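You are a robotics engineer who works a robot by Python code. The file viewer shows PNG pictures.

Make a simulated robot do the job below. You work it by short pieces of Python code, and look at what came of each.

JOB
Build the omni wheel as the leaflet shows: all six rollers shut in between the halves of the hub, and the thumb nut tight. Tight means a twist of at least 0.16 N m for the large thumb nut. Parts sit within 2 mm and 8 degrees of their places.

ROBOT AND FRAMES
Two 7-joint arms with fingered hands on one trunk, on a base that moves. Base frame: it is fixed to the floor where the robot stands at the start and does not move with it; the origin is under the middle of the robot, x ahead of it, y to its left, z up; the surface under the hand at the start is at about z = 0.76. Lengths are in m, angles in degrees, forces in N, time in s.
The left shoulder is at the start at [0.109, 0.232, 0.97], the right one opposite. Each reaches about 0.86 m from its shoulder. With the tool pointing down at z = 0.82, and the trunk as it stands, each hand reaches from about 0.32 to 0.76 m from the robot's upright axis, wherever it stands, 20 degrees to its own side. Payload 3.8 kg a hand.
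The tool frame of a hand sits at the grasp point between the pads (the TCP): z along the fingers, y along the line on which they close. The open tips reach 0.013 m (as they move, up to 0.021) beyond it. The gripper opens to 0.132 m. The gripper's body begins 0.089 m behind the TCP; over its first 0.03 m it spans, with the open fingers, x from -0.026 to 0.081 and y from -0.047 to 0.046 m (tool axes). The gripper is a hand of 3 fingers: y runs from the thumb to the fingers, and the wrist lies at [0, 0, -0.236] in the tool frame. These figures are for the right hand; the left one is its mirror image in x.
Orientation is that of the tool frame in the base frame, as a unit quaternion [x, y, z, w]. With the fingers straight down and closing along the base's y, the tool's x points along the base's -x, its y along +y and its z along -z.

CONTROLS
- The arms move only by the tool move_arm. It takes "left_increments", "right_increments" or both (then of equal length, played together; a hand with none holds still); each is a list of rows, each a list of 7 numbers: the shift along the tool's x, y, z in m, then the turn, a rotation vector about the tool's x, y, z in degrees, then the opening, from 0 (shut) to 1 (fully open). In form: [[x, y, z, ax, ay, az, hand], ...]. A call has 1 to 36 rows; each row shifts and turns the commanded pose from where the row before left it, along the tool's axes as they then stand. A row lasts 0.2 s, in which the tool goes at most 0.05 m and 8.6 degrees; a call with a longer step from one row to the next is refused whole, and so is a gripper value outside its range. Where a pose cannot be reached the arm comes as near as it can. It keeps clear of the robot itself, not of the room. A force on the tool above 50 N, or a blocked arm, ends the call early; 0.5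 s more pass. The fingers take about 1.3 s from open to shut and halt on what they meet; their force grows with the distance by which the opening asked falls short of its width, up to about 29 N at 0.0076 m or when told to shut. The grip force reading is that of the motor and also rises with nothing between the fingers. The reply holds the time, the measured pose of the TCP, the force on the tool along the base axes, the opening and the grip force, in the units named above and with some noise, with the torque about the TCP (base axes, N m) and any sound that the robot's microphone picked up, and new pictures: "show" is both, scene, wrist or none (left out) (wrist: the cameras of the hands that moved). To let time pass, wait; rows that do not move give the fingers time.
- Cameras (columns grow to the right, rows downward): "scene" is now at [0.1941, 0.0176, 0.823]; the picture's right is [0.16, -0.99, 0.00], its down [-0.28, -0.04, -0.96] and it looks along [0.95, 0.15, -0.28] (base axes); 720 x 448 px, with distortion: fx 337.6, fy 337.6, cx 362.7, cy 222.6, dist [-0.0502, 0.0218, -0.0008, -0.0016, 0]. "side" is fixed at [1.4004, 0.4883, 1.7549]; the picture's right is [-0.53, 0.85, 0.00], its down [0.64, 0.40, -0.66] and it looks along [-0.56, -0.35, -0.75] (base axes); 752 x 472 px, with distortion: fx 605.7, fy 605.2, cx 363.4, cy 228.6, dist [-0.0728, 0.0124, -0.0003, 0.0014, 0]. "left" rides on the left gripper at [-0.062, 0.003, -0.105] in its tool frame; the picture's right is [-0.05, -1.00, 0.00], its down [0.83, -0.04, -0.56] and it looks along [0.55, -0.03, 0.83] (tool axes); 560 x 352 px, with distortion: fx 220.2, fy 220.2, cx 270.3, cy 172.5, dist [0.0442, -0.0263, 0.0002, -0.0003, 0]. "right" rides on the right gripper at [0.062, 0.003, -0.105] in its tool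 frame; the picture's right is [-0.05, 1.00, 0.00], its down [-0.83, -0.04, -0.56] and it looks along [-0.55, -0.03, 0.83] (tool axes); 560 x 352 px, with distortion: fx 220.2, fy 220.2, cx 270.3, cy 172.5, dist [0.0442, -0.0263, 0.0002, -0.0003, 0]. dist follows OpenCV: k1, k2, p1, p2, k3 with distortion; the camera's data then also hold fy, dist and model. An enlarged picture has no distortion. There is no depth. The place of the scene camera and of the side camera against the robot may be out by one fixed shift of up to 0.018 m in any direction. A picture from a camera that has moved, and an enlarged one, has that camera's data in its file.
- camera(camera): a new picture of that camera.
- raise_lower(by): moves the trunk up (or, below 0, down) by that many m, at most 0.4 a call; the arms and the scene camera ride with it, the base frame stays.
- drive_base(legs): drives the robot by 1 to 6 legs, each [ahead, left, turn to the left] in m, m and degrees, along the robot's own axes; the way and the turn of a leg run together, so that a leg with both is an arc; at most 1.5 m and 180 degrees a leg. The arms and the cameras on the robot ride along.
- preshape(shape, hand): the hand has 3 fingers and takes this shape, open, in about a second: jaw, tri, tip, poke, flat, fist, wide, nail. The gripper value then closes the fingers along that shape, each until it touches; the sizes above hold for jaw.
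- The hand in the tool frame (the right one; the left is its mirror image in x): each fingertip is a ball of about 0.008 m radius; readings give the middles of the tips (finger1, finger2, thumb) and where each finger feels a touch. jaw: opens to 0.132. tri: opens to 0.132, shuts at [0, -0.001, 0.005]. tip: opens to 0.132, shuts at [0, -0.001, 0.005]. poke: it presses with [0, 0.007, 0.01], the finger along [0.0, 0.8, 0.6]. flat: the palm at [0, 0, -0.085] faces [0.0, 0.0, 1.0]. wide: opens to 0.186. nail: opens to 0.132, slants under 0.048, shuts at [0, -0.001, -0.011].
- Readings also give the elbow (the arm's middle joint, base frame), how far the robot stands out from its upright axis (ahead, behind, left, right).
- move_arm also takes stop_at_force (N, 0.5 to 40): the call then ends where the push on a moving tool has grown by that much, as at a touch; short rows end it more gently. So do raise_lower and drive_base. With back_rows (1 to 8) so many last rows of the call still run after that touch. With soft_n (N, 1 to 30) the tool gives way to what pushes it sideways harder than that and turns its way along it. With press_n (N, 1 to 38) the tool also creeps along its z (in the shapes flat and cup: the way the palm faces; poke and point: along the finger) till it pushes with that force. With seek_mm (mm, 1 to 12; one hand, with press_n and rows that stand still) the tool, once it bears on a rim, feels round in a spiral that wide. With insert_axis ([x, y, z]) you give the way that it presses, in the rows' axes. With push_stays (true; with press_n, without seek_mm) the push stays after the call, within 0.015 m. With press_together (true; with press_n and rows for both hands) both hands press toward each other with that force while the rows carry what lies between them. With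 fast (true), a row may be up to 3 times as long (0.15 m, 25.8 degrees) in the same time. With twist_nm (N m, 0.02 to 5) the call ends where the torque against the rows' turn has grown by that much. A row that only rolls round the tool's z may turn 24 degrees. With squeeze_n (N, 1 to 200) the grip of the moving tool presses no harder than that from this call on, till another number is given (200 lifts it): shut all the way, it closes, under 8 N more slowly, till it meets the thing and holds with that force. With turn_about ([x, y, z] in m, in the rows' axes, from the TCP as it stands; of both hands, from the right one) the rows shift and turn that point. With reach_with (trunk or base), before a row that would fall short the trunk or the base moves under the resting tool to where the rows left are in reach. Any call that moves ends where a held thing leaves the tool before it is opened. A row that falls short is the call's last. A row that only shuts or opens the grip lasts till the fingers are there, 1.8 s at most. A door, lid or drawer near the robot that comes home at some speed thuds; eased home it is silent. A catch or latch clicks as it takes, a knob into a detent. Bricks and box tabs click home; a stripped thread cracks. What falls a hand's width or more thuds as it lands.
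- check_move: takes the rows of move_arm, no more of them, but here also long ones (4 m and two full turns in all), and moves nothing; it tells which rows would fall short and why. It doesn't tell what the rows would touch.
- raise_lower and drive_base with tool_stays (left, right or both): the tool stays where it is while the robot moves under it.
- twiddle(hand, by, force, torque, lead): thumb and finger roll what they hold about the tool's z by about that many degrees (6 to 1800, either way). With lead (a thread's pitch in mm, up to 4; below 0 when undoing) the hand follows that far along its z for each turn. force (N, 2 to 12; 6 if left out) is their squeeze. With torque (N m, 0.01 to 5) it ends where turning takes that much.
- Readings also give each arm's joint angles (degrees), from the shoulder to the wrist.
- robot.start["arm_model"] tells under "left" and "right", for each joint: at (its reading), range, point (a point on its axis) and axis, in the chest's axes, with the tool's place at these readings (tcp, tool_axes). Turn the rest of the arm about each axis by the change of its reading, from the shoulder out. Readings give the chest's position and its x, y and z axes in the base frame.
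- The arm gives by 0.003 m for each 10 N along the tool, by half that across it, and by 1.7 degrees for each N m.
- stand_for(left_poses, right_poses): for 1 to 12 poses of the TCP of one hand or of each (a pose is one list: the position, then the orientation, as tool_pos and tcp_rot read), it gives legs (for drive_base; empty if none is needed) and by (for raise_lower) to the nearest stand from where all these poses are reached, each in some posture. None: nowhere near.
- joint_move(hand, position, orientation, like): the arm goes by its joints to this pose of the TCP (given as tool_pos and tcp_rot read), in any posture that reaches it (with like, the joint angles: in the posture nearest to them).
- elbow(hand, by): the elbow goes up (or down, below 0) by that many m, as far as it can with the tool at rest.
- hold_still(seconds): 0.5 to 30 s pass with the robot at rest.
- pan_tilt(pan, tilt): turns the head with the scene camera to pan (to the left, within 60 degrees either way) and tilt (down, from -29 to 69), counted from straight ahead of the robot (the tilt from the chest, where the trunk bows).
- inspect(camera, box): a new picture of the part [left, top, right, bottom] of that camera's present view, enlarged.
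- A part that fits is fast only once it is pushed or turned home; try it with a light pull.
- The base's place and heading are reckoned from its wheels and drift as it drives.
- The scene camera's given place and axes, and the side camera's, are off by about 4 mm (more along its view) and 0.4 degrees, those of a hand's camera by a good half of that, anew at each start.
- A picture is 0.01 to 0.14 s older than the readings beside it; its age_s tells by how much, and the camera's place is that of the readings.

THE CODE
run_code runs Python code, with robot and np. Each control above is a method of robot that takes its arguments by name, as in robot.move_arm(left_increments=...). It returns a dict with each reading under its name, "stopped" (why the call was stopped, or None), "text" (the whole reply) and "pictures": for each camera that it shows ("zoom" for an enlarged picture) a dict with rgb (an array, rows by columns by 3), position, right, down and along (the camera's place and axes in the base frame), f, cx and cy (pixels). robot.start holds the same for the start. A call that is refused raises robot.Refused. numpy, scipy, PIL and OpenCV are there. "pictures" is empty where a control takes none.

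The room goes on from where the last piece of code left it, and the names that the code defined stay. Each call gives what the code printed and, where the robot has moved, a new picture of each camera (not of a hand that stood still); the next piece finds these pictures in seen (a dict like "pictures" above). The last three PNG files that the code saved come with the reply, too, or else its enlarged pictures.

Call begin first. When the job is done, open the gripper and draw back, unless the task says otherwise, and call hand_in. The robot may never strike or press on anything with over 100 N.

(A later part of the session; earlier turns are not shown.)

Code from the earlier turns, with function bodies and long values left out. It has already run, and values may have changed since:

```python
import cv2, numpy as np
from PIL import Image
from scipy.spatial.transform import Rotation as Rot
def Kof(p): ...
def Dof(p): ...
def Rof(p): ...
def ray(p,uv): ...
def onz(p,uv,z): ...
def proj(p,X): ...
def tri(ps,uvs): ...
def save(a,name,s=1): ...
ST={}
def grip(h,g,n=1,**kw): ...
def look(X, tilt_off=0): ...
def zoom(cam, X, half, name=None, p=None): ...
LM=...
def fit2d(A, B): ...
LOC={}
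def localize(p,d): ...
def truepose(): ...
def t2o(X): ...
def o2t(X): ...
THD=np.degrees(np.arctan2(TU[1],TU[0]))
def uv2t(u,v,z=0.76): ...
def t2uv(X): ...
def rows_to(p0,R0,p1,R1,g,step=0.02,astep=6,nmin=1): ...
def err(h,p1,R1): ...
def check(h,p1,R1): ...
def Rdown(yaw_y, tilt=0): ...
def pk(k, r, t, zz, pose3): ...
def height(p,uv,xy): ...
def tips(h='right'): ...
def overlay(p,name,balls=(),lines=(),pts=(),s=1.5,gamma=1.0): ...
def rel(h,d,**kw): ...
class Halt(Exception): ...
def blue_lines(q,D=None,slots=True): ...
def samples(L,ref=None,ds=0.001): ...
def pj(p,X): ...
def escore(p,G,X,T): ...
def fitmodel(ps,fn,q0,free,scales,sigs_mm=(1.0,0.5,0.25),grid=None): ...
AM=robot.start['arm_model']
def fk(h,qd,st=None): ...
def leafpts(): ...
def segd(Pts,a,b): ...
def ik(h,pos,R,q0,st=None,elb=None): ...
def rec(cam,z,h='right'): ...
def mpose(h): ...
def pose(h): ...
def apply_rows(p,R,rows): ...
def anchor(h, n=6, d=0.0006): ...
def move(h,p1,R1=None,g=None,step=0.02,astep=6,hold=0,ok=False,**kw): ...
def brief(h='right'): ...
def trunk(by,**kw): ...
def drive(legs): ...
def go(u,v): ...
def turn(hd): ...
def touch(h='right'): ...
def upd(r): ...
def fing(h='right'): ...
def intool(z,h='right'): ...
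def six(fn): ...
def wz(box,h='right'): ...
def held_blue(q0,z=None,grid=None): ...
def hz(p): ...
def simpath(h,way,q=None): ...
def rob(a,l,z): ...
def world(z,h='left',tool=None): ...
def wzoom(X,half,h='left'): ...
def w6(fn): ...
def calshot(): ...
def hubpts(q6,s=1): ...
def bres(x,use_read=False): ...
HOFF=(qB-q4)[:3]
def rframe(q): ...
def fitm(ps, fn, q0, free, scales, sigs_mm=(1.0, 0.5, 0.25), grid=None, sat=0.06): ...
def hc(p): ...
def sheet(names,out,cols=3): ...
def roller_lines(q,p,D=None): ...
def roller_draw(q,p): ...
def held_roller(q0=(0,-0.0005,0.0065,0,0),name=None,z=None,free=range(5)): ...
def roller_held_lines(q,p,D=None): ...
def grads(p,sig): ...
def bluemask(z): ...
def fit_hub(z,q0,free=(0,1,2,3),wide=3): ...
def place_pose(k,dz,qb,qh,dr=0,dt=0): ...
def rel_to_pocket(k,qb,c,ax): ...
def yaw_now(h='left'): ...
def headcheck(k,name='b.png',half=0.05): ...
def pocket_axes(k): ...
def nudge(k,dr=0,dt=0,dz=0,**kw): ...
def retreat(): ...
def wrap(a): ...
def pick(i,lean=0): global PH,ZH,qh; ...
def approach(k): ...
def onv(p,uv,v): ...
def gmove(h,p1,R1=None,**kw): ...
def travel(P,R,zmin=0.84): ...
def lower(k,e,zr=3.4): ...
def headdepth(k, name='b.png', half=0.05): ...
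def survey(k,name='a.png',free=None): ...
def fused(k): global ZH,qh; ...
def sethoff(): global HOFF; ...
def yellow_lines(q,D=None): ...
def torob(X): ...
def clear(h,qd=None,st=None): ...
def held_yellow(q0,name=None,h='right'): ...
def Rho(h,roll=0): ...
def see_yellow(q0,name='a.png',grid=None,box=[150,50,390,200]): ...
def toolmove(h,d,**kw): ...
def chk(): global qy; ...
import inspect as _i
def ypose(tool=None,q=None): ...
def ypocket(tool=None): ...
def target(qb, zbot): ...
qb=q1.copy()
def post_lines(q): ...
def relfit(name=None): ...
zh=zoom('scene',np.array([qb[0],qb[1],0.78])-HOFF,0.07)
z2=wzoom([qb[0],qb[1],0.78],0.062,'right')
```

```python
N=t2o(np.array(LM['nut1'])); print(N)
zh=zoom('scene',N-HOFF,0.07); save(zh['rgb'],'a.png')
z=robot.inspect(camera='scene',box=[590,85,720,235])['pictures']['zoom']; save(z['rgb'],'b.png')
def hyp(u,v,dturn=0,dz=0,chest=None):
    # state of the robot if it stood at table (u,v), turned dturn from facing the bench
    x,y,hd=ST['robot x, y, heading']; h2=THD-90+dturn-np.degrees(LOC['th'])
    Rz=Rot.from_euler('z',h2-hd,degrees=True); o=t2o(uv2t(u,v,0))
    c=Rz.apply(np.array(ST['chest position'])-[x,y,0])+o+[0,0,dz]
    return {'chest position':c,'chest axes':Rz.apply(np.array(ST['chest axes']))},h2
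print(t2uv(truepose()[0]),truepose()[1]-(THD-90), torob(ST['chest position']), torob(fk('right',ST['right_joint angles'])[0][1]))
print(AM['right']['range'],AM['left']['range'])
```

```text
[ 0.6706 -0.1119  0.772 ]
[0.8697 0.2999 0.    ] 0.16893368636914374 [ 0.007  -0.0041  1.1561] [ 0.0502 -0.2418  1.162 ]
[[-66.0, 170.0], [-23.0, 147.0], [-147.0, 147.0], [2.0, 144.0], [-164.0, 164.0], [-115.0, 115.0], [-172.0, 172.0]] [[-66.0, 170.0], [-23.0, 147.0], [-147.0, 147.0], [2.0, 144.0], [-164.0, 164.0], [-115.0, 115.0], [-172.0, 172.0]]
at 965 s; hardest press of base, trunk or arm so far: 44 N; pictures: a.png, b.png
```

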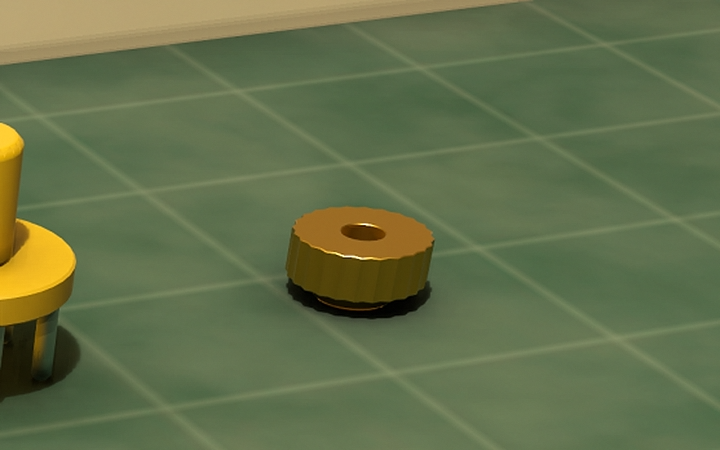

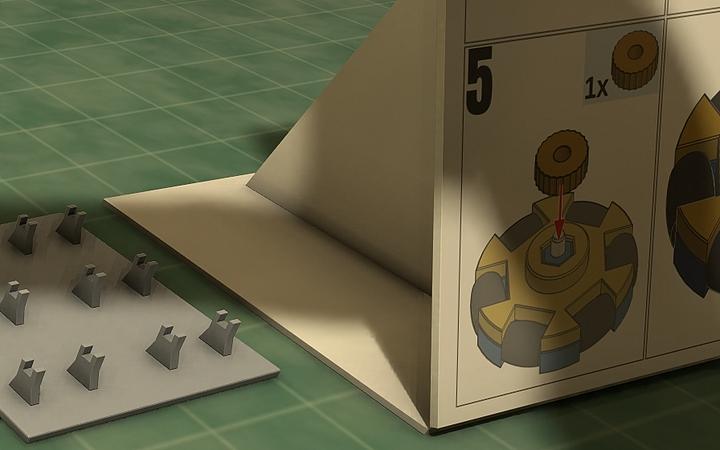

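```python
def best(h,st,h2,P,yaws,q0s):
    out=[]
    for yw_ in yaws:
        for q0 in q0s:
            q,e=ik(h,P,Rdown(h2+yw_),q0,st)
            if e<1: out.append((min(clear(h,q,st)),yw_,q))
    out.sort(key=lambda a:-a[0]); return out
Pn=np.array([N[0],N[1],0.776])
q0r=[[80,40,-65,60,-100,80,0]]; q0l=[[80,40,-65,60,-100,80,0]]
for h,cands in (('right',[(0.87,0.30,0),(0.87,0.22,0),(0.87,0.22,15),(0.82,0.2,20),(0.78,0.2,30),(0.9,0.18,0),(0.85,0.16,10)]),('left',[(0.5,0.27,-20),(0.5,0.22,-20),(0.55,0.22,-30),(0.45,0.22,-10),(0.6,0.22,-40)])):
    for u,v,dt in cands:
        for dz in (0,-0.06):
            st,h2=hyp(u,v,dt,dz)
            o=best(h,st,h2,Pn,[-90,0,90] ,q0r)
            print(h,u,v,dt,dz,[(round(a[0],3),a[1],a[2].round(0).tolist()) for a in o[:1]])
```

```text
right 0.87 0.3 0 0 []
right 0.87 0.3 0 -0.06 []
right 0.87 0.22 0 0 []
right 0.87 0.22 0 -0.06 [(np.float64(-0.016), -90, [85.0, 45.0, -64.0, 28.0, -96.0, 83.0, -90.0])]
right 0.87 0.22 15 0 [(np.float64(-0.001), -90, [62.0, 71.0, -59.0, 55.0, -90.0, 73.0, -93.0])]
right 0.87 0.22 15 -0.06 [(np.float64(-0.021), 90, [67.0, 76.0, -59.0, 61.0, -88.0, 79.0, 89.0])]
right 0.82 0.2 20 0 [(np.float64(0.026), 90, [58.0, 81.0, -63.0, 74.0, -86.0, 67.0, 96.0])]
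right 0.82 0.2 20 -0.06 [(np.float64(0.007), 90, [64.0, 87.0, -65.0, 79.0, -83.0, 72.0, 97.0])]
right 0.78 0.2 30 0 [(np.float64(0.07), 90, [56.0, 95.0, -75.0, 86.0, -78.0, 55.0, 92.0])]
right 0.78 0.2 30 -0.06 [(np.float64(0.049), 90, [62.0, 101.0, -76.0, 90.0, -76.0, 61.0, 92.0])]
right 0.9 0.18 0 0 [(np.float64(-0.009), -90, [75.0, 53.0, -63.0, 43.0, -95.0, 77.0, -85.0])]
right 0.9 0.18 0 -0.06 [(np.float64(-0.033), 0, [79.0, 58.0, -63.0, 50.0, -94.0, 82.0, -172.0])]
right 0.85 0.16 10 0 [(np.float64(0.011), 0, [63.0, 73.0, -63.0, 74.0, -92.0, 71.0, -166.0])]
right 0.85 0.16 10 -0.06 [(np.float64(-0.014), 0, [67.0, 78.0, -60.0, 78.0, -90.0, 77.0, -165.0])]
left 0.5 0.27 -20 0 []
left 0.5 0.27 -20 -0.06 [(np.float64(0.079), 0, [91.0, 31.0, -68.0, 31.0, -97.0, 83.0, -162.0])]
left 0.5 0.22 -20 0 [(np.float64(0.107), 90, [82.0, 38.0, -69.0, 54.0, -100.0, 78.0, -58.0])]
left 0.5 0.22 -20 -0.06 [(np.float64(0.107), 90, [86.0, 42.0, -67.0, 60.0, -98.0, 84.0, -55.0])]
left 0.55 0.22 -30 0 [(np.float64(0.107), 90, [78.0, 47.0, -68.0, 62.0, -99.0, 78.0, -59.0])]
left 0.55 0.22 -30 -0.06 [(np.float64(0.107), 90, [82.0, 51.0, -66.0, 67.0, -97.0, 84.0, -57.0])]
left 0.45 0.22 -10 0 [(np.float64(0.092), 0, [87.0, 27.0, -71.0, 40.0, -99.0, 78.0, -149.0])]
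left 0.45 0.22 -10 -0.06 [(np.float64(0.102), 0, [90.0, 32.0, -70.0, 48.0, -97.0, 84.0, -145.0])]
left 0.6 0.22 -40 0 [(np.float64(0.107), -90, [69.0, 53.0, -55.0, 68.0, -106.0, 82.0, 116.0])]
left 0.6 0.22 -40 -0.06 [(np.float64(0.107), -90, [73.0, 58.0, -55.0, 73.0, -102.0, 87.0, 119.0])]
at 965 s; hardest press of base, trunk or arm so far: 44 N; pictures: none, as the robot has not moved
```

```python
HUBO=np.array([0.9600,0.1512,0.7612]); print(t2uv(o2t(HUBO)))
hd=ST['robot x, y, heading'][2]
print('right park'); 
simpath('right',[(pose('right')[0]+[0,0,0.12],pose('right')[1]),(rob(0.36,-0.22,1.12),Rdown(hd-90)),(rob(0.33,-0.27,1.14),Rdown(hd-90))])
print('left yaw rel',yaw_now('left')-hd, 'right',yaw_now('right')-hd)
for u,v,dt in [(0.58,0.27,-35),(0.6,0.27,-40),(0.56,0.26,-30),(0.62,0.27,-45),(0.56,0.27,-40)]:
    for dz in (0,-0.04):
        st,h2=hyp(u,v,dt,dz)
        for P in (Pn,np.array([HUBO[0],HUBO[1],0.80])):
            q,e=ik('left',P,Rdown(h2+90),[80,50,-65,70,-100,80,-50],st)
            print(u,v,dt,dz,'err %.1f clear %.3f'%(e,min(clear('left',q,st))),q.round(0),t2uv(o2t(fk('left',q,st)[0][3])).round(2))
```

```text
[ 0.778  -0.1713  0.7612]
right park
 -> [ 0.779 -0.171  1.003] err 0.0 clear 0.121 [ 93.  45. -54.  99. -91. 106.   0.] elbow [ 0.51 -0.05  1.16]
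 -> [ 0.651 -0.061  1.12 ] err 0.0 clear 0.153 [ 94.  72. -37. 120. -66. 115. -13.] elbow [0.4  0.03 1.22]
 -> [ 0.601 -0.031  1.14 ] err 0.0 clear 0.265 [ 91.  84. -32. 122. -59. 115. -20.] elbow [0.36 0.08 1.24]
left yaw rel 90.34092255727512 right 252.05081897194535
0.58 0.27 -35 0 err 0.0 clear 0.107 [ 80.  43. -65.  43. -98.  78. -75.] [ 0.68 -0.21  1.08]
0.58 0.27 -35 0 err 0.0 clear 0.265 [  59.  111.  -85.  134. -106.   47.  -45.] [ 0.98 -0.11  1.24]
0.58 0.27 -35 -0.04 err 0.0 clear 0.107 [ 82.  47. -65.  48. -97.  82. -72.] [ 0.69 -0.22  1.06]
0.58 0.27 -35 -0.04 err 0.0 clear 0.265 [ 64. 117. -85. 137. -98.  51. -50.] [ 0.99 -0.08  1.23]
0.6 0.27 -40 0 err 0.0 clear 0.107 [ 77.  49. -65.  49. -97.  77. -76.] [ 0.69 -0.23  1.08]
0.6 0.27 -40 0 err 0.0 clear 0.265 [  58.  114.  -89.  137. -109.   44.  -45.] [ 0.98 -0.13  1.26]
0.6 0.27 -40 -0.04 err 0.0 clear 0.107 [ 79.  53. -64.  53. -96.  81. -73.] [ 0.71 -0.23  1.06]
0.6 0.27 -40 -0.04 err 0.0 clear 0.265 [  64.  121.  -88.  140. -100.   48.  -51.] [ 0.99 -0.1   1.24]
0.56 0.26 -30 0 err 0.0 clear 0.107 [ 82.  39. -66.  42. -99.  78. -71.] [ 0.68 -0.21  1.08]
0.56 0.26 -30 0 err 0.0 clear 0.265 [  59.  108.  -83.  133. -105.   50.  -43.] [ 0.99 -0.09  1.23]
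0.56 0.26 -30 -0.04 err 0.0 clear 0.107 [ 84.  42. -66.  47. -98.  82. -69.] [ 0.69 -0.21  1.06]
0.56 0.26 -30 -0.04 err 0.0 clear 0.265 [ 64. 113. -82. 136. -98.  54. -48.] [ 1.   -0.07  1.22]
0.62 0.27 -45 0 err 0.0 clear 0.107 [ 74.  55. -64.  53. -96.  77. -77.] [ 0.71 -0.24  1.08]
0.62 0.27 -45 0 err 0.0 clear 0.265 [  58.  118.  -92.  140. -112.   41.  -44.] [ 0.97 -0.15  1.27]
0.62 0.27 -45 -0.04 err 0.0 clear 0.107 [ 76.  58. -63.  58. -95.  80. -75.] [ 0.71 -0.25  1.06]
0.62 0.27 -45 -0.04 err 0.0 clear 0.265 [  64.  124.  -92.  143. -103.   45.  -52.] [ 0.98 -0.12  1.25]
0.56 0.27 -40 0 err 0.0 clear 0.107 [ 73.  57. -64.  57. -96.  76. -74.] [ 0.7  -0.23  1.09]
0.56 0.27 -40 0 err 0.0 clear 0.265 [  58.  120.  -95.  136. -107.   38.  -52.] [ 0.95 -0.11  1.28]
0.56 0.27 -40 -0.04 err 0.0 clear 0.107 [ 76.  60. -63.  62. -95.  80. -73.] [ 0.71 -0.24  1.07]
0.56 0.27 -40 -0.04 err 0.0 clear 0.265 [ 64. 127. -94. 139. -98.  43. -60.] [ 0.96 -0.07  1.26]
at 965 s; hardest press of base, trunk or arm so far: 44 N; pictures: none, as the robot has not moved
```

```python
LM['hub']=tuple(o2t(np.array([HUBO[0],HUBO[1],0.7955])))
gmove('right',pose('right')[0]+[0,0,0.14],step=0.03,seg=0.05)
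gmove('right',rob(0.37,-0.25,1.11),Rdown(hd-90),step=0.03,seg=0.05)
print(t2uv(o2t(pose('right')[0])),t2uv(o2t(pose('left')[0])),clear('right'),clear('left'))
turn(THD-90-38)
print(t2uv(o2t(pose('right')[0])),t2uv(o2t(pose('left')[0])),clear('right'),clear('left'))
go(0.62,0.30)
sethoff(); print(t2uv(o2t(pose('right')[0])),t2uv(o2t(pose('left')[0])),clear('right'),clear('left'))
p=hc(look(t2o(uv2t(0.62,-0.25)))); 
overlay(p,'a.png',pts=[t2o(np.array(LM[k])) for k in ('nut1','nut2','nut3','nut4','hub','star','tray2','tray3','lb_far')],s=2)
print({k:proj(p,t2o(np.array(LM[k]))).round(1) for k in ('nut1','nut2','nut3','nut4','hub','star','tray2','tray3','lb_far')})
```

```text
min clearance 0.125
min clearance 0.198
[ 0.6208 -0.0708  1.11  ] [ 1.1174 -0.0688  1.1006] (np.float64(0.23985273139311772), np.float64(0.457251674365813)) (np.float64(0.41190523783215965), np.float64(0.45792544172183497))
drive None [0.8656 0.2985 0.    ] -113.90509594161279
[0.4417 0.1697 1.1106] [ 0.8273 -0.1449  1.0999] (np.float64(0.3701175803609793), np.float64(0.6960436017412541)) (np.float64(0.3599857133258158), np.float64(0.33663602147031724))
drive None [0.6265 0.3    0.    ] -114.10509594161279
[0.2002 0.1699 1.1108] [ 0.5822 -0.1452  1.1006] (np.float64(0.3709955465764463), np.float64(0.6975697075975684)) (np.float64(0.1815776890916718), np.float64(0.3360287236083909))
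{'nut1': array([451.9, 211.6]), 'nut2': array([282.2, 362.3]), 'nut3': array([ 62.5, 331.2]), 'nut4': array([200.9, 234.3]), 'hub': array([213.1, 275.4]), 'star': array([289.8, 226.4]), 'tray2': array([481.4, 366.3]), 'tray3': array([351.8, 356.1]), 'lb_far': array([520.5, 419.7])}
at 979 s; hardest press of base, trunk or arm so far: 44 N; pictures: scene, right, left, side, a.png
```

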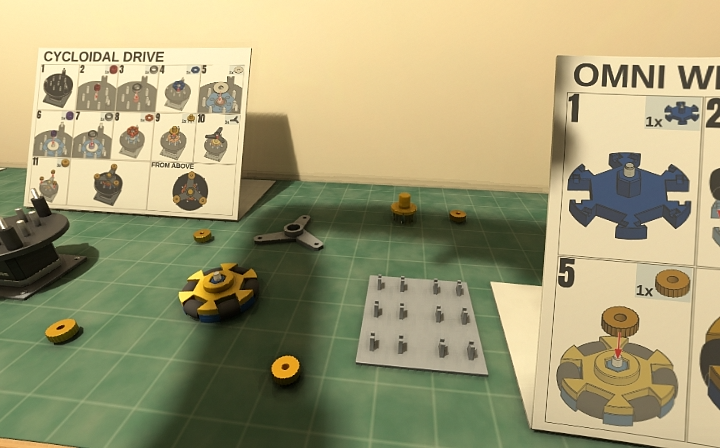

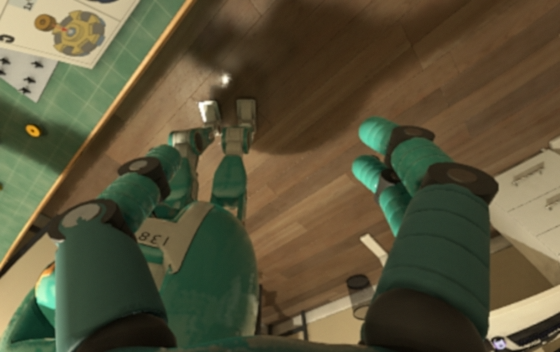

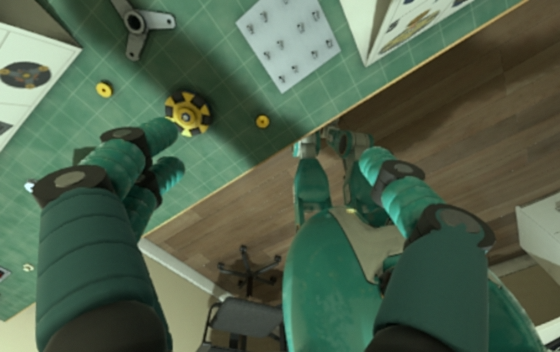

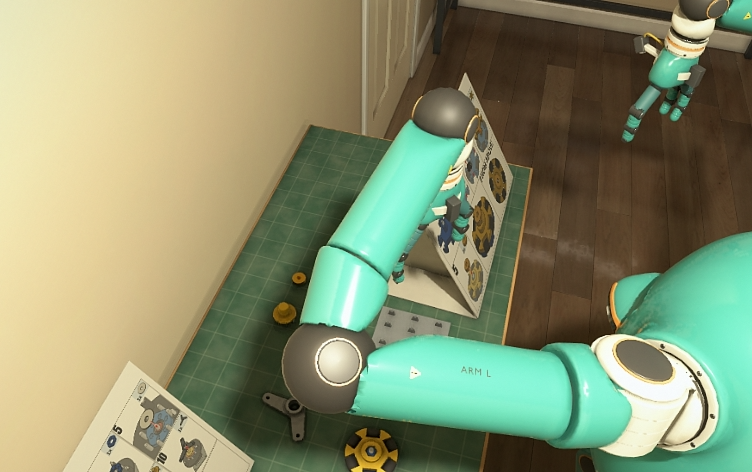

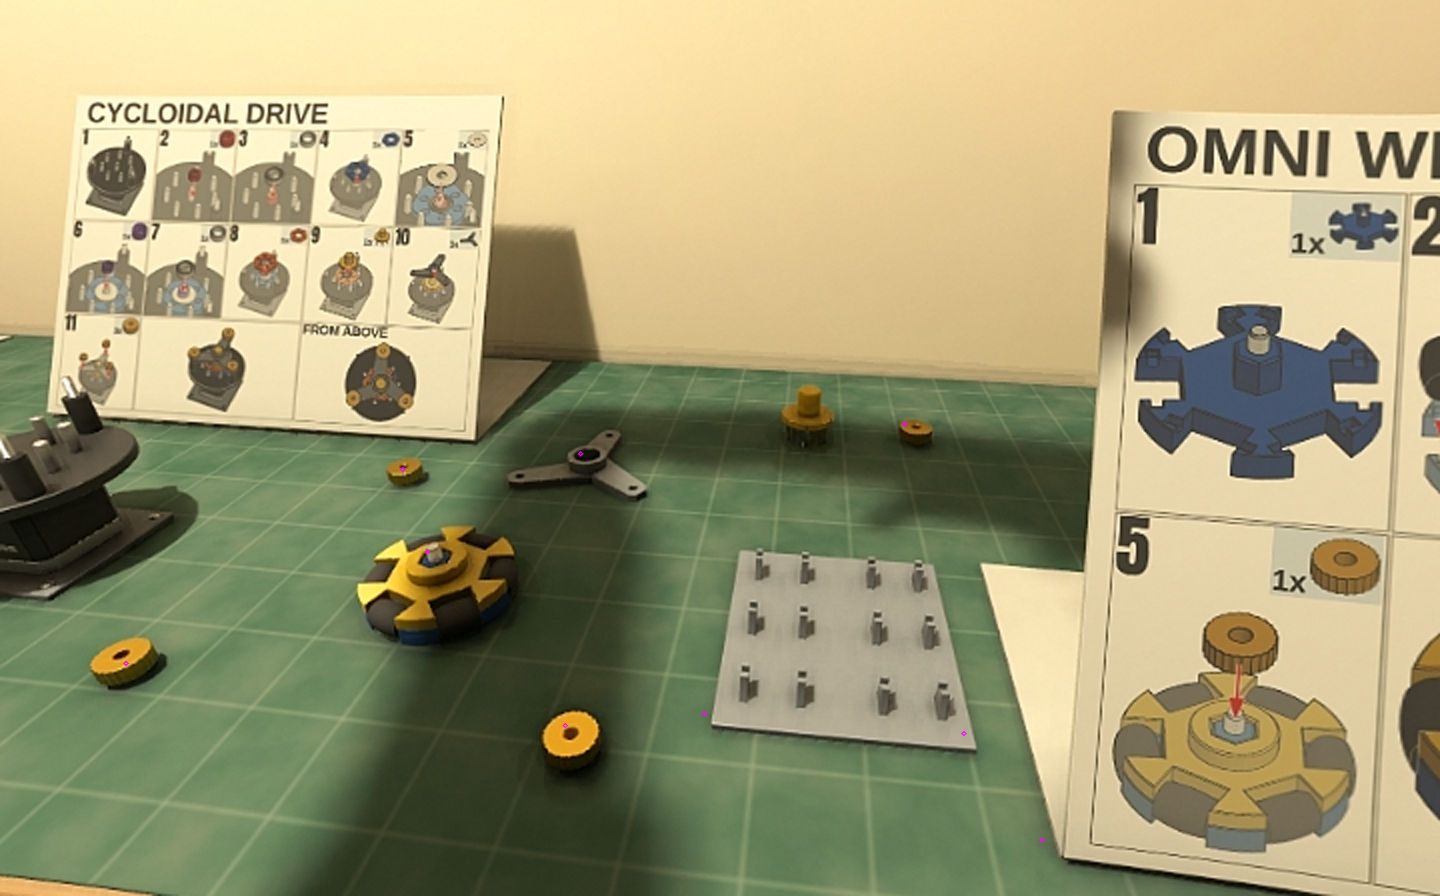

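```python
localize(p,{'nut1':(457.3,212.7),'nut2':(285,366.3),'nut3':(60.5,327.3),'nut4':(201.8,232.3),'hub':(216,274),'tray2':(487.5,374.5),'tray3':(355.8,362),'lb_far':(531.5,429)})
print(t2uv(truepose()[0]),truepose()[1]-(THD-90))
go(0.61,0.272); sethoff()
p=hc(look(t2o(uv2t(0.62,-0.25))))
overlay(p,'a.png',pts=[t2o(np.array(LM[k])) for k in ('nut1','nut2','nut3','nut4','hub','star','tray2','tray3','lb_far')],s=2)
ims=[]
for shp in ('tip','tri','nail','jaw'):
    upd(robot.preshape(shape=shp,hand='left'))
    for g in (0.30,0.21):
        grip('left',g,3); print(shp,g,end=''); fing('left')
    ims.append(wz([130,40,430,260],'left')['rgb'])
Image.fromarray(np.vstack([np.hstack(ims[:2]),np.hstack(ims[2:])])).save('b.png')
```

```text
drift 13.924297581294612 [ 0.1807 -0.0658] res 0.008226235879647437 true pose [0.7954 0.7199] -112.9757024187054
[0.6187 0.2972 0.    ] -38.40167279072347
drive None [0.6068 0.271  0.    ] -112.87570241870539
tip 0.3  w 0.0407 g 0.1 tips [[-12.8, 27.6, 5.5], [11.2, 28.1, 4.5], [-0.1, -28.7, 4.2]] touch None
tip 0.21  w 0.0266 g 0.0 tips [[-12.3, 21.3, 4.4], [12.2, 20.7, 5.4], [0.2, -22.4, 4.0]] touch None
tri 0.3  w 0.039 g 0.0 tips [[-12.5, 28.6, 5.1], [12.1, 27.5, 5.5], [-0.2, -29.2, 3.8]] touch None
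tri 0.21  w 0.027 g 0.1 tips [[-11.6, 21.9, 4.2], [11.8, 22.1, 4.8], [-0.2, -22.0, 4.4]] touch None
nail 0.3  w 0.0398 g 0.0 tips [[-11.9, 28.6, -10.9], [11.8, 27.7, -11.7], [0.6, -28.8, -11.5]] touch None
nail 0.21  w 0.0281 g 0.1 tips [[-11.1, 21.0, -11.7], [12.2, 21.3, -10.6], [0.1, -22.5, -12.1]] touch None
jaw 0.3  w 0.0404 g 0.2 tips [[-12.8, 27.5, 5.2], [12.0, 26.9, 5.4], [0.3, -28.6, 4.1]] touch None
jaw 0.21  w 0.0268 g 0.1 tips [[-12.2, 22.9, 4.3], [11.8, 21.9, 5.1], [0.9, -23.2, 3.6]] touch None
at 1001 s; hardest press of base, trunk or arm so far: 44 N; pictures: scene, right, left, side, a.png, b.png
```

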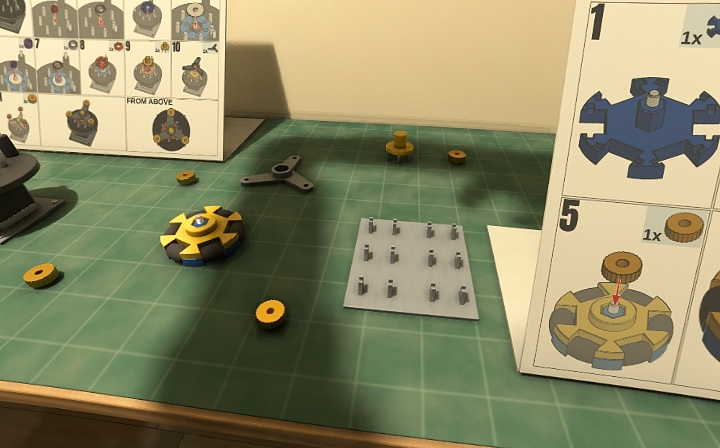

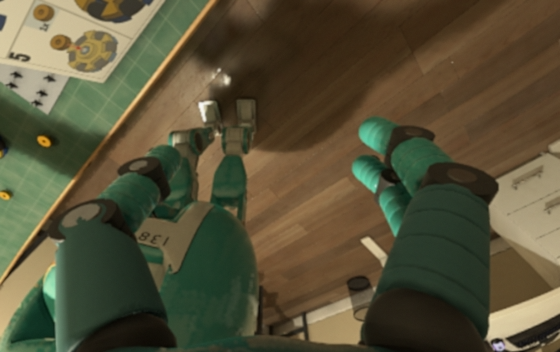

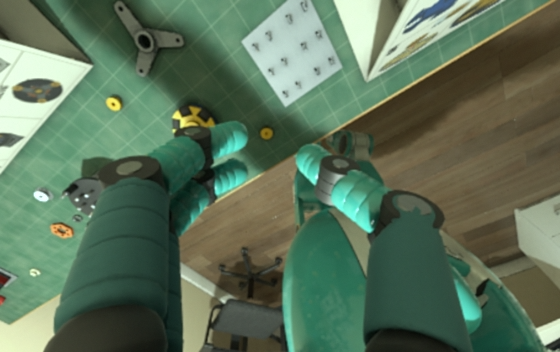

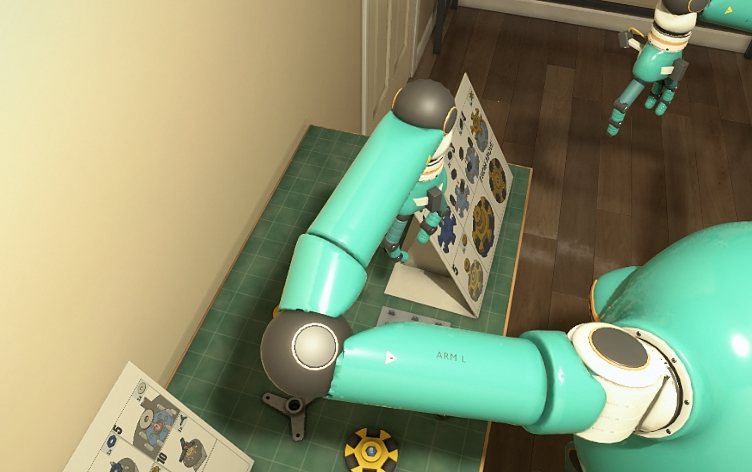

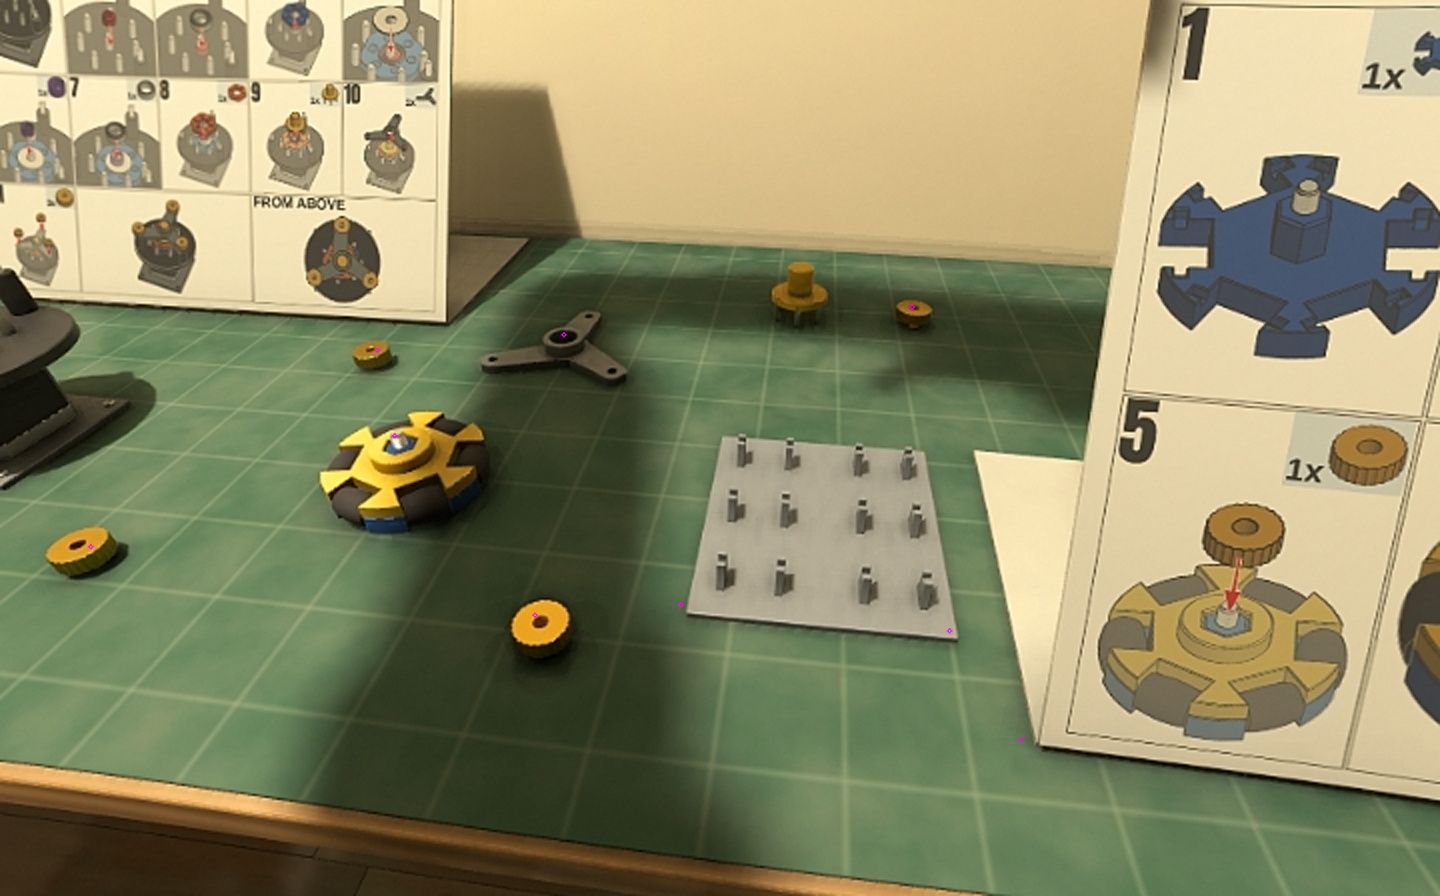

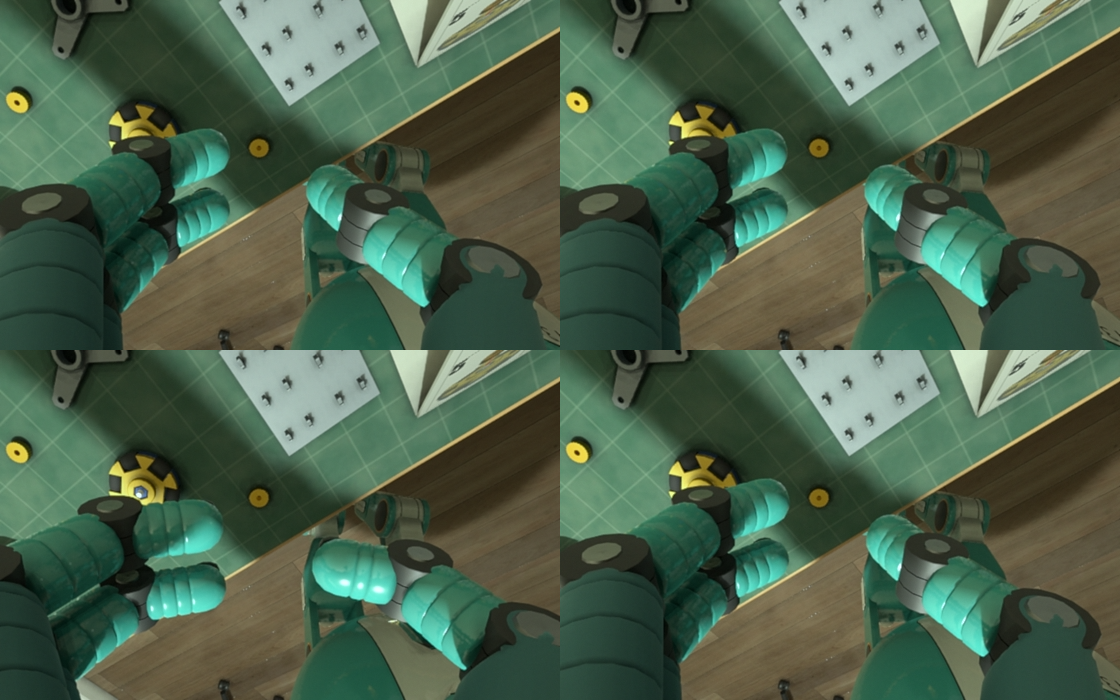

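```python
upd(robot.preshape(shape='tip',hand='left')); grip('left',0.36,3)
hd=ST['robot x, y, heading'][2]
N=onz(p,(456.7,153.8),0.7735); print(N,t2uv(o2t(N)))
Rn=Rdown(hd+55); xn=Rn.apply([1,0,0])
W=[(t2o(uv2t(0.57,-0.33,1.0)),Rdown(hd+70)),(np.r_[N[:2],0.92],Rn),(np.r_[N[:2],0.85],Rn),(np.r_[N[:2],0.776],Rn)]
simpath('left',W)
for P,R in W[:3]: gmove('left',P,R,step=0.025,seg=0.05)
anchor('left',6); brief('left')
zn=wzoom(N,0.05,'left'); overlay(zn,'a.png',pts=[N],s=2)
```

```text
[ 0.6611 -0.1007  0.7735] [ 0.4754 -0.4147  0.7735]
 -> [ 0.57 -0.33  1.  ] err 0.0 clear 0.138 [ 84.  79. -55.  95. -84.  98. -73.] elbow [ 0.85 -0.23  1.19]
 -> [ 0.475 -0.415  0.92 ] err 0.0 clear 0.112 [  89.   54.  -62.   57.  -95.   92. -104.] elbow [ 0.72 -0.24  1.15]
 -> [ 0.475 -0.415  0.85 ] err 0.0 clear 0.112 [  83.   51.  -63.   54.  -97.   85. -105.] elbow [ 0.71 -0.23  1.11]
 -> [ 0.475 -0.415  0.776] err 0.0 clear 0.112 [  79.   45.  -65.   46.  -99.   78. -109.] elbow [ 0.69 -0.22  1.08]
min clearance 0.139
min clearance 0.113
min clearance 0.110
left t 1015.0 pos [ 0.6616 -0.1013  0.8487] cmd [ 0.6613 -0.1005  0.8495] z [-0.003  0.006 -1.   ] yaw_y -71.6 F [0.9, -0.1, -0.9] M [0.01, 0.0, -0.01] w 0.0483 g 0.1 stop None
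at 1015 s; hardest press of base, trunk or arm so far: 44 N; pictures: scene, left, side, a.png
```

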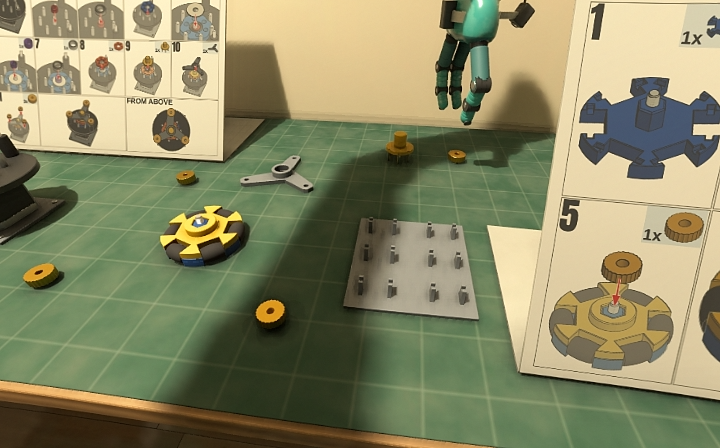

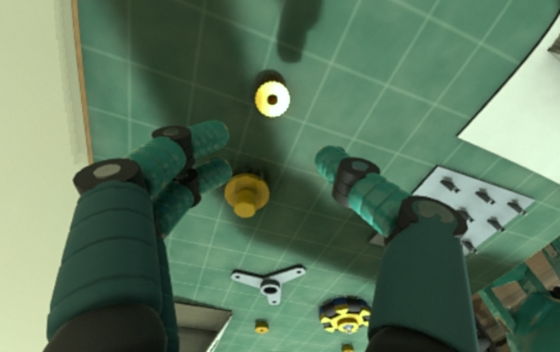

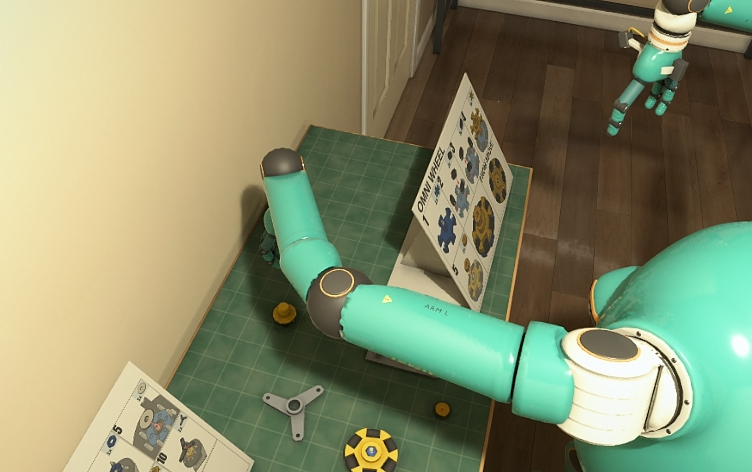

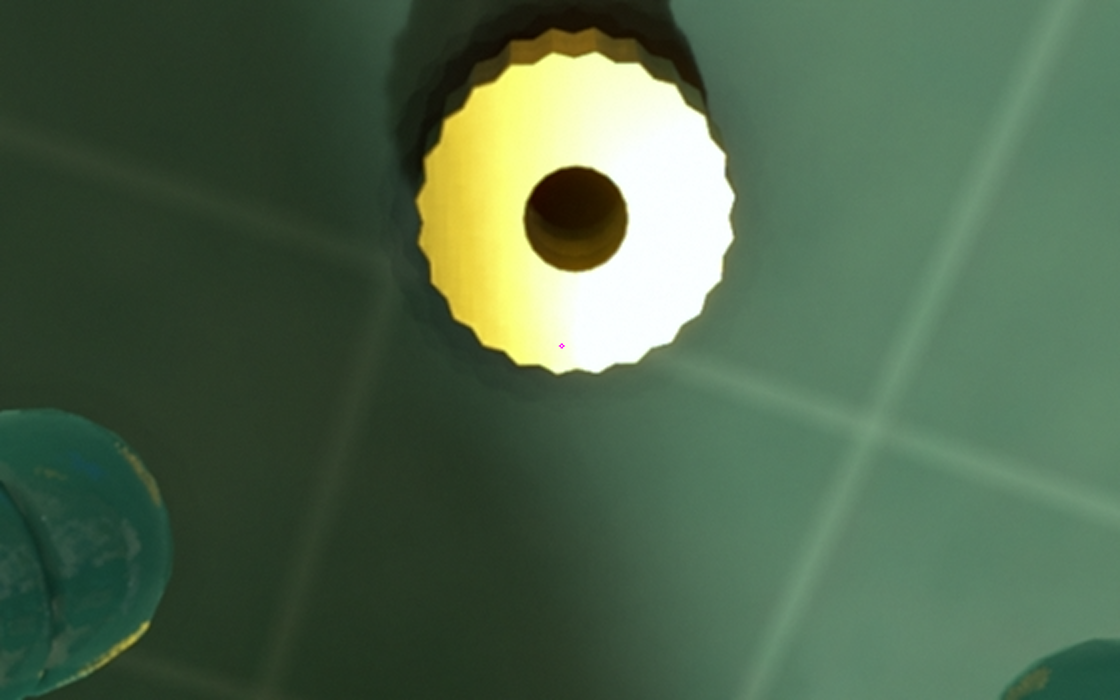

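```python
def nut_lines(q):
    # q: x,y,z of top face, R outer, r hole
    t=np.linspace(0,2*np.pi,25)
    return [np.c_[q[0]+r*np.cos(t),q[1]+r*np.sin(t),q[2]+0*t] for r in (q[3],q[4])]
def fit_nut(zs,q0,free=(0,1),wide=2):
    g=np.arange(-wide,wide+.1,1)
    q,s=fitmodel(zs,nut_lines,q0,[0,1],[1e-3]*2,sigs_mm=(0.7,0.4),grid=[g,g])
    return fitmodel(zs,nut_lines,q,list(free),[1e-3]*len(free),sigs_mm=(0.35,0.25,0.25))
n0=onz(zn,(288,109),0.7735)
qn,s=fit_nut([zn],[*n0,0.0138,0.0045],free=(0,1,3,4)); print(qn*1e3,s)
gmove('left',np.r_[qn[:2],0.80]-0.0018*Rn.apply([0,1,0]),Rn,step=0.01,hold=1)
zn2=wzoom(qn[:3],0.04,'left')
qn2,s=fit_nut([zn2],qn,free=(0,1,3,4)); print(qn2*1e3,s)
qn3,s=fit_nut([zn,zn2],qn2,free=(0,1,2,3,4)); print(qn3*1e3,s)
overlay(zn2,'a.png',lines=nut_lines(qn3),s=2); brief('left')
zh=zoom('scene',qn[:3]-HOFF+[0,0,0.015],0.07); save(zh['rgb'],'b.png')
```

```text
[ 650.3439 -103.7075  773.5      13.6037    4.4648] 0.9958515135581552
min clearance 0.111
[ 649.7744 -103.5183  773.5      13.6107    4.5279] 0.9786136686060013
[ 650.9269 -103.2643  770.9731   13.8046    4.5838] 0.9787825861325246
left t 1017.3 pos [ 0.6501 -0.1019  0.8012] cmd [ 0.6498 -0.102   0.8   ] z [-0.002 -0.002 -1.   ] yaw_y -71.8 F [0.0, -1.5, 0.0] M [0.01, 0.03, -0.01] w 0.0483 g 0.1 stop None
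at 1017 s; hardest press of base, trunk or arm so far: 44 N; pictures: scene, left, side, a.png, b.png
```

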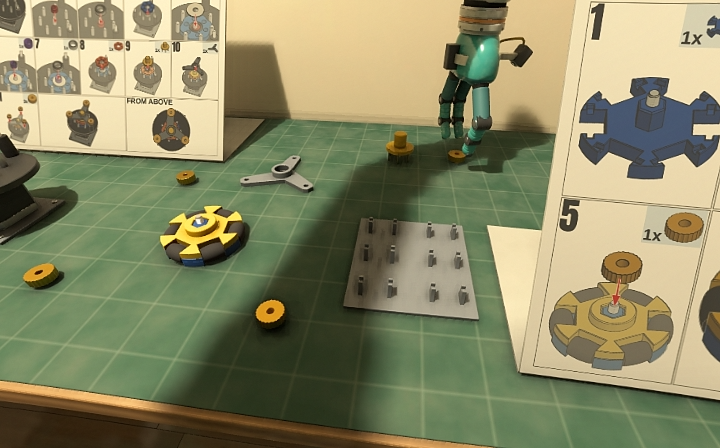

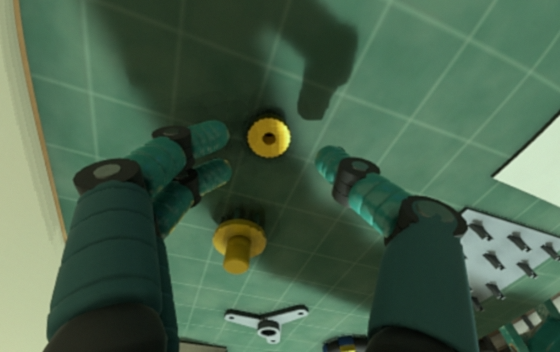

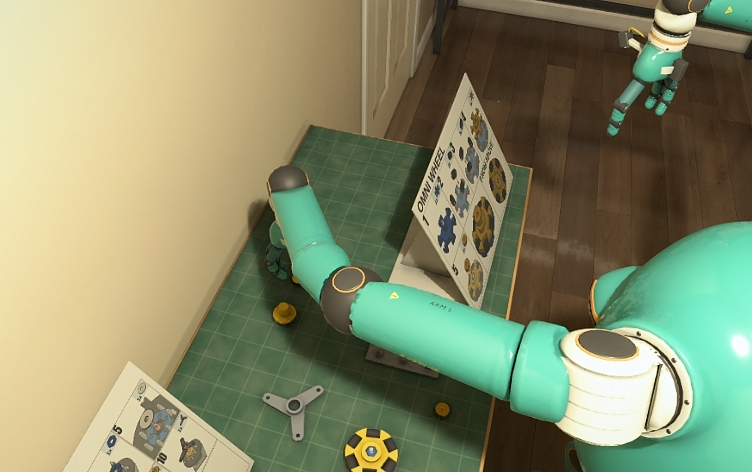

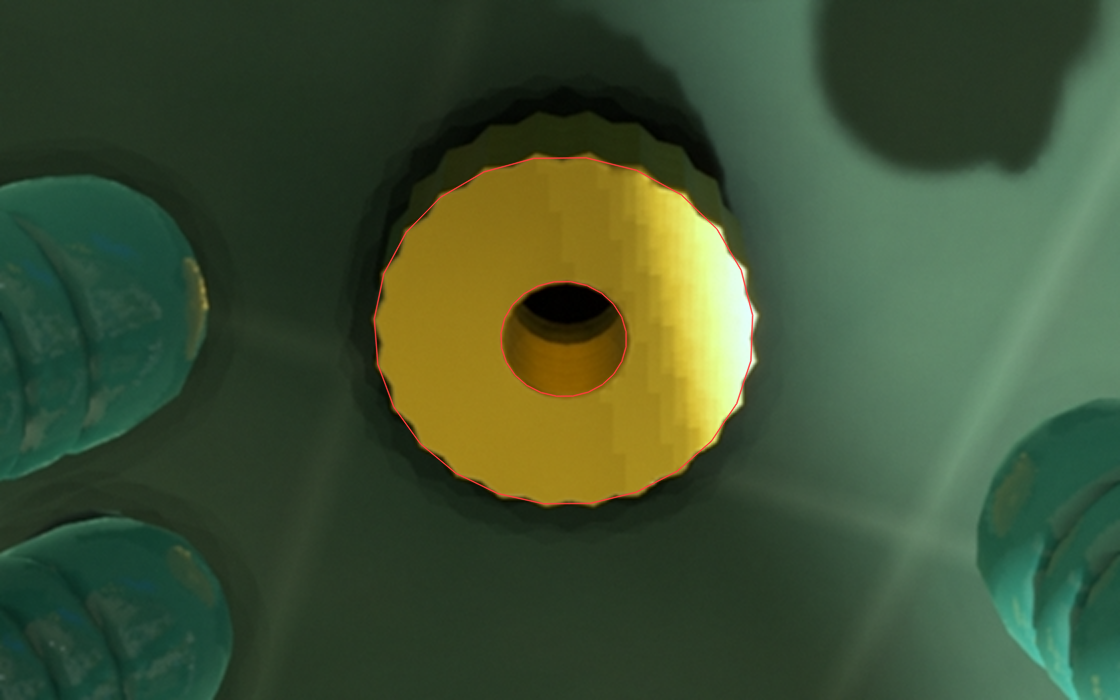

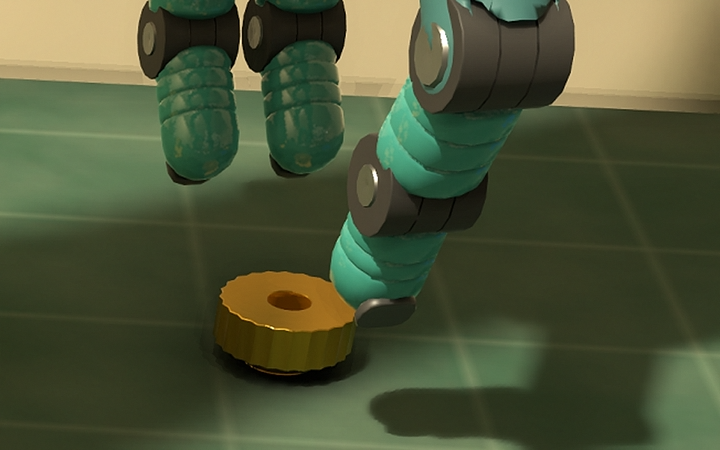

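```python
grip('left',0.27,2)
c=np.array([0.6504,-0.1034])
move('left',np.r_[c,0.783]-0.0018*Rn.apply([0,1,0]),Rn,step=0.005,hold=1)
for i in range(8):
    r=rel('left',[0,0,-0.0015],step=0.0015,hold=3,ok=True,stop_at_force=4)
    print(pose('left')[0][2],mpose('left')[0][2],ST['left_mean force'],touch('left'))
    if r['stopped'] or ST['left_mean force'][2]>0.8: break
zn2=wzoom(qn[:3],0.04,'left')
qn2,s=fit_nut([zn2],qn3,free=(0,1,2)); print(qn2*1e3,s,'in tool',pose('left')[1].inv().apply(qn2[:3]-pose('left')[0])*1e3)
overlay(zn2,'a.png',lines=nut_lines(qn2),s=2); brief('left'); fing('left')
zh=zoom('scene',qn[:3]-HOFF+[0,0,0.005],0.06); save(zh['rgb'],'b.png')
```

```text
0.7815000000000001 0.7809 [-0.25, 0.33, 0.45] None
0.7800000000000001 0.7798 [-0.13, 0.11, -0.25] None
0.7785000000000002 0.779 [0.19, -0.2, -0.28] None
0.7770000000000002 0.7764 [0.11, 0.21, -0.21] None
0.7755000000000003 0.7755 [-0.02, 0.08, -0.04] None
0.7740000000000004 0.7746 [-0.47, 0.24, 0.86] [[-0.0103, 0.0254, 0.0154], None, [0.0004, -0.0302, 0.015]]
[ 650.81   -102.8661  771.8051   13.8046    4.5838] 0.9710670273353411 in tool [0.5562 1.4208 2.1949]
left t 1025.5 pos [ 0.65   -0.1018  0.7746] cmd [ 0.6498 -0.1017  0.774 ] z [ 0.    -0.002 -1.   ] yaw_y -71.8 F [0.7, 0.1, 0.9] M [0.0, -0.01, 0.02] w 0.035 g 0.0 stop None
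  w 0.035 g 0.0 tips [[-11.2, 26.5, 4.4], [12.5, 25.3, 4.4], [-0.2, -27.0, 3.9]] touch [[-0.0103, 0.0254, 0.0154], None, [0.0004, -0.0302, 0.015]]
at 1026 s; hardest press of base, trunk or arm so far: 44 N; pictures: scene, left, side, a.png, b.png
```

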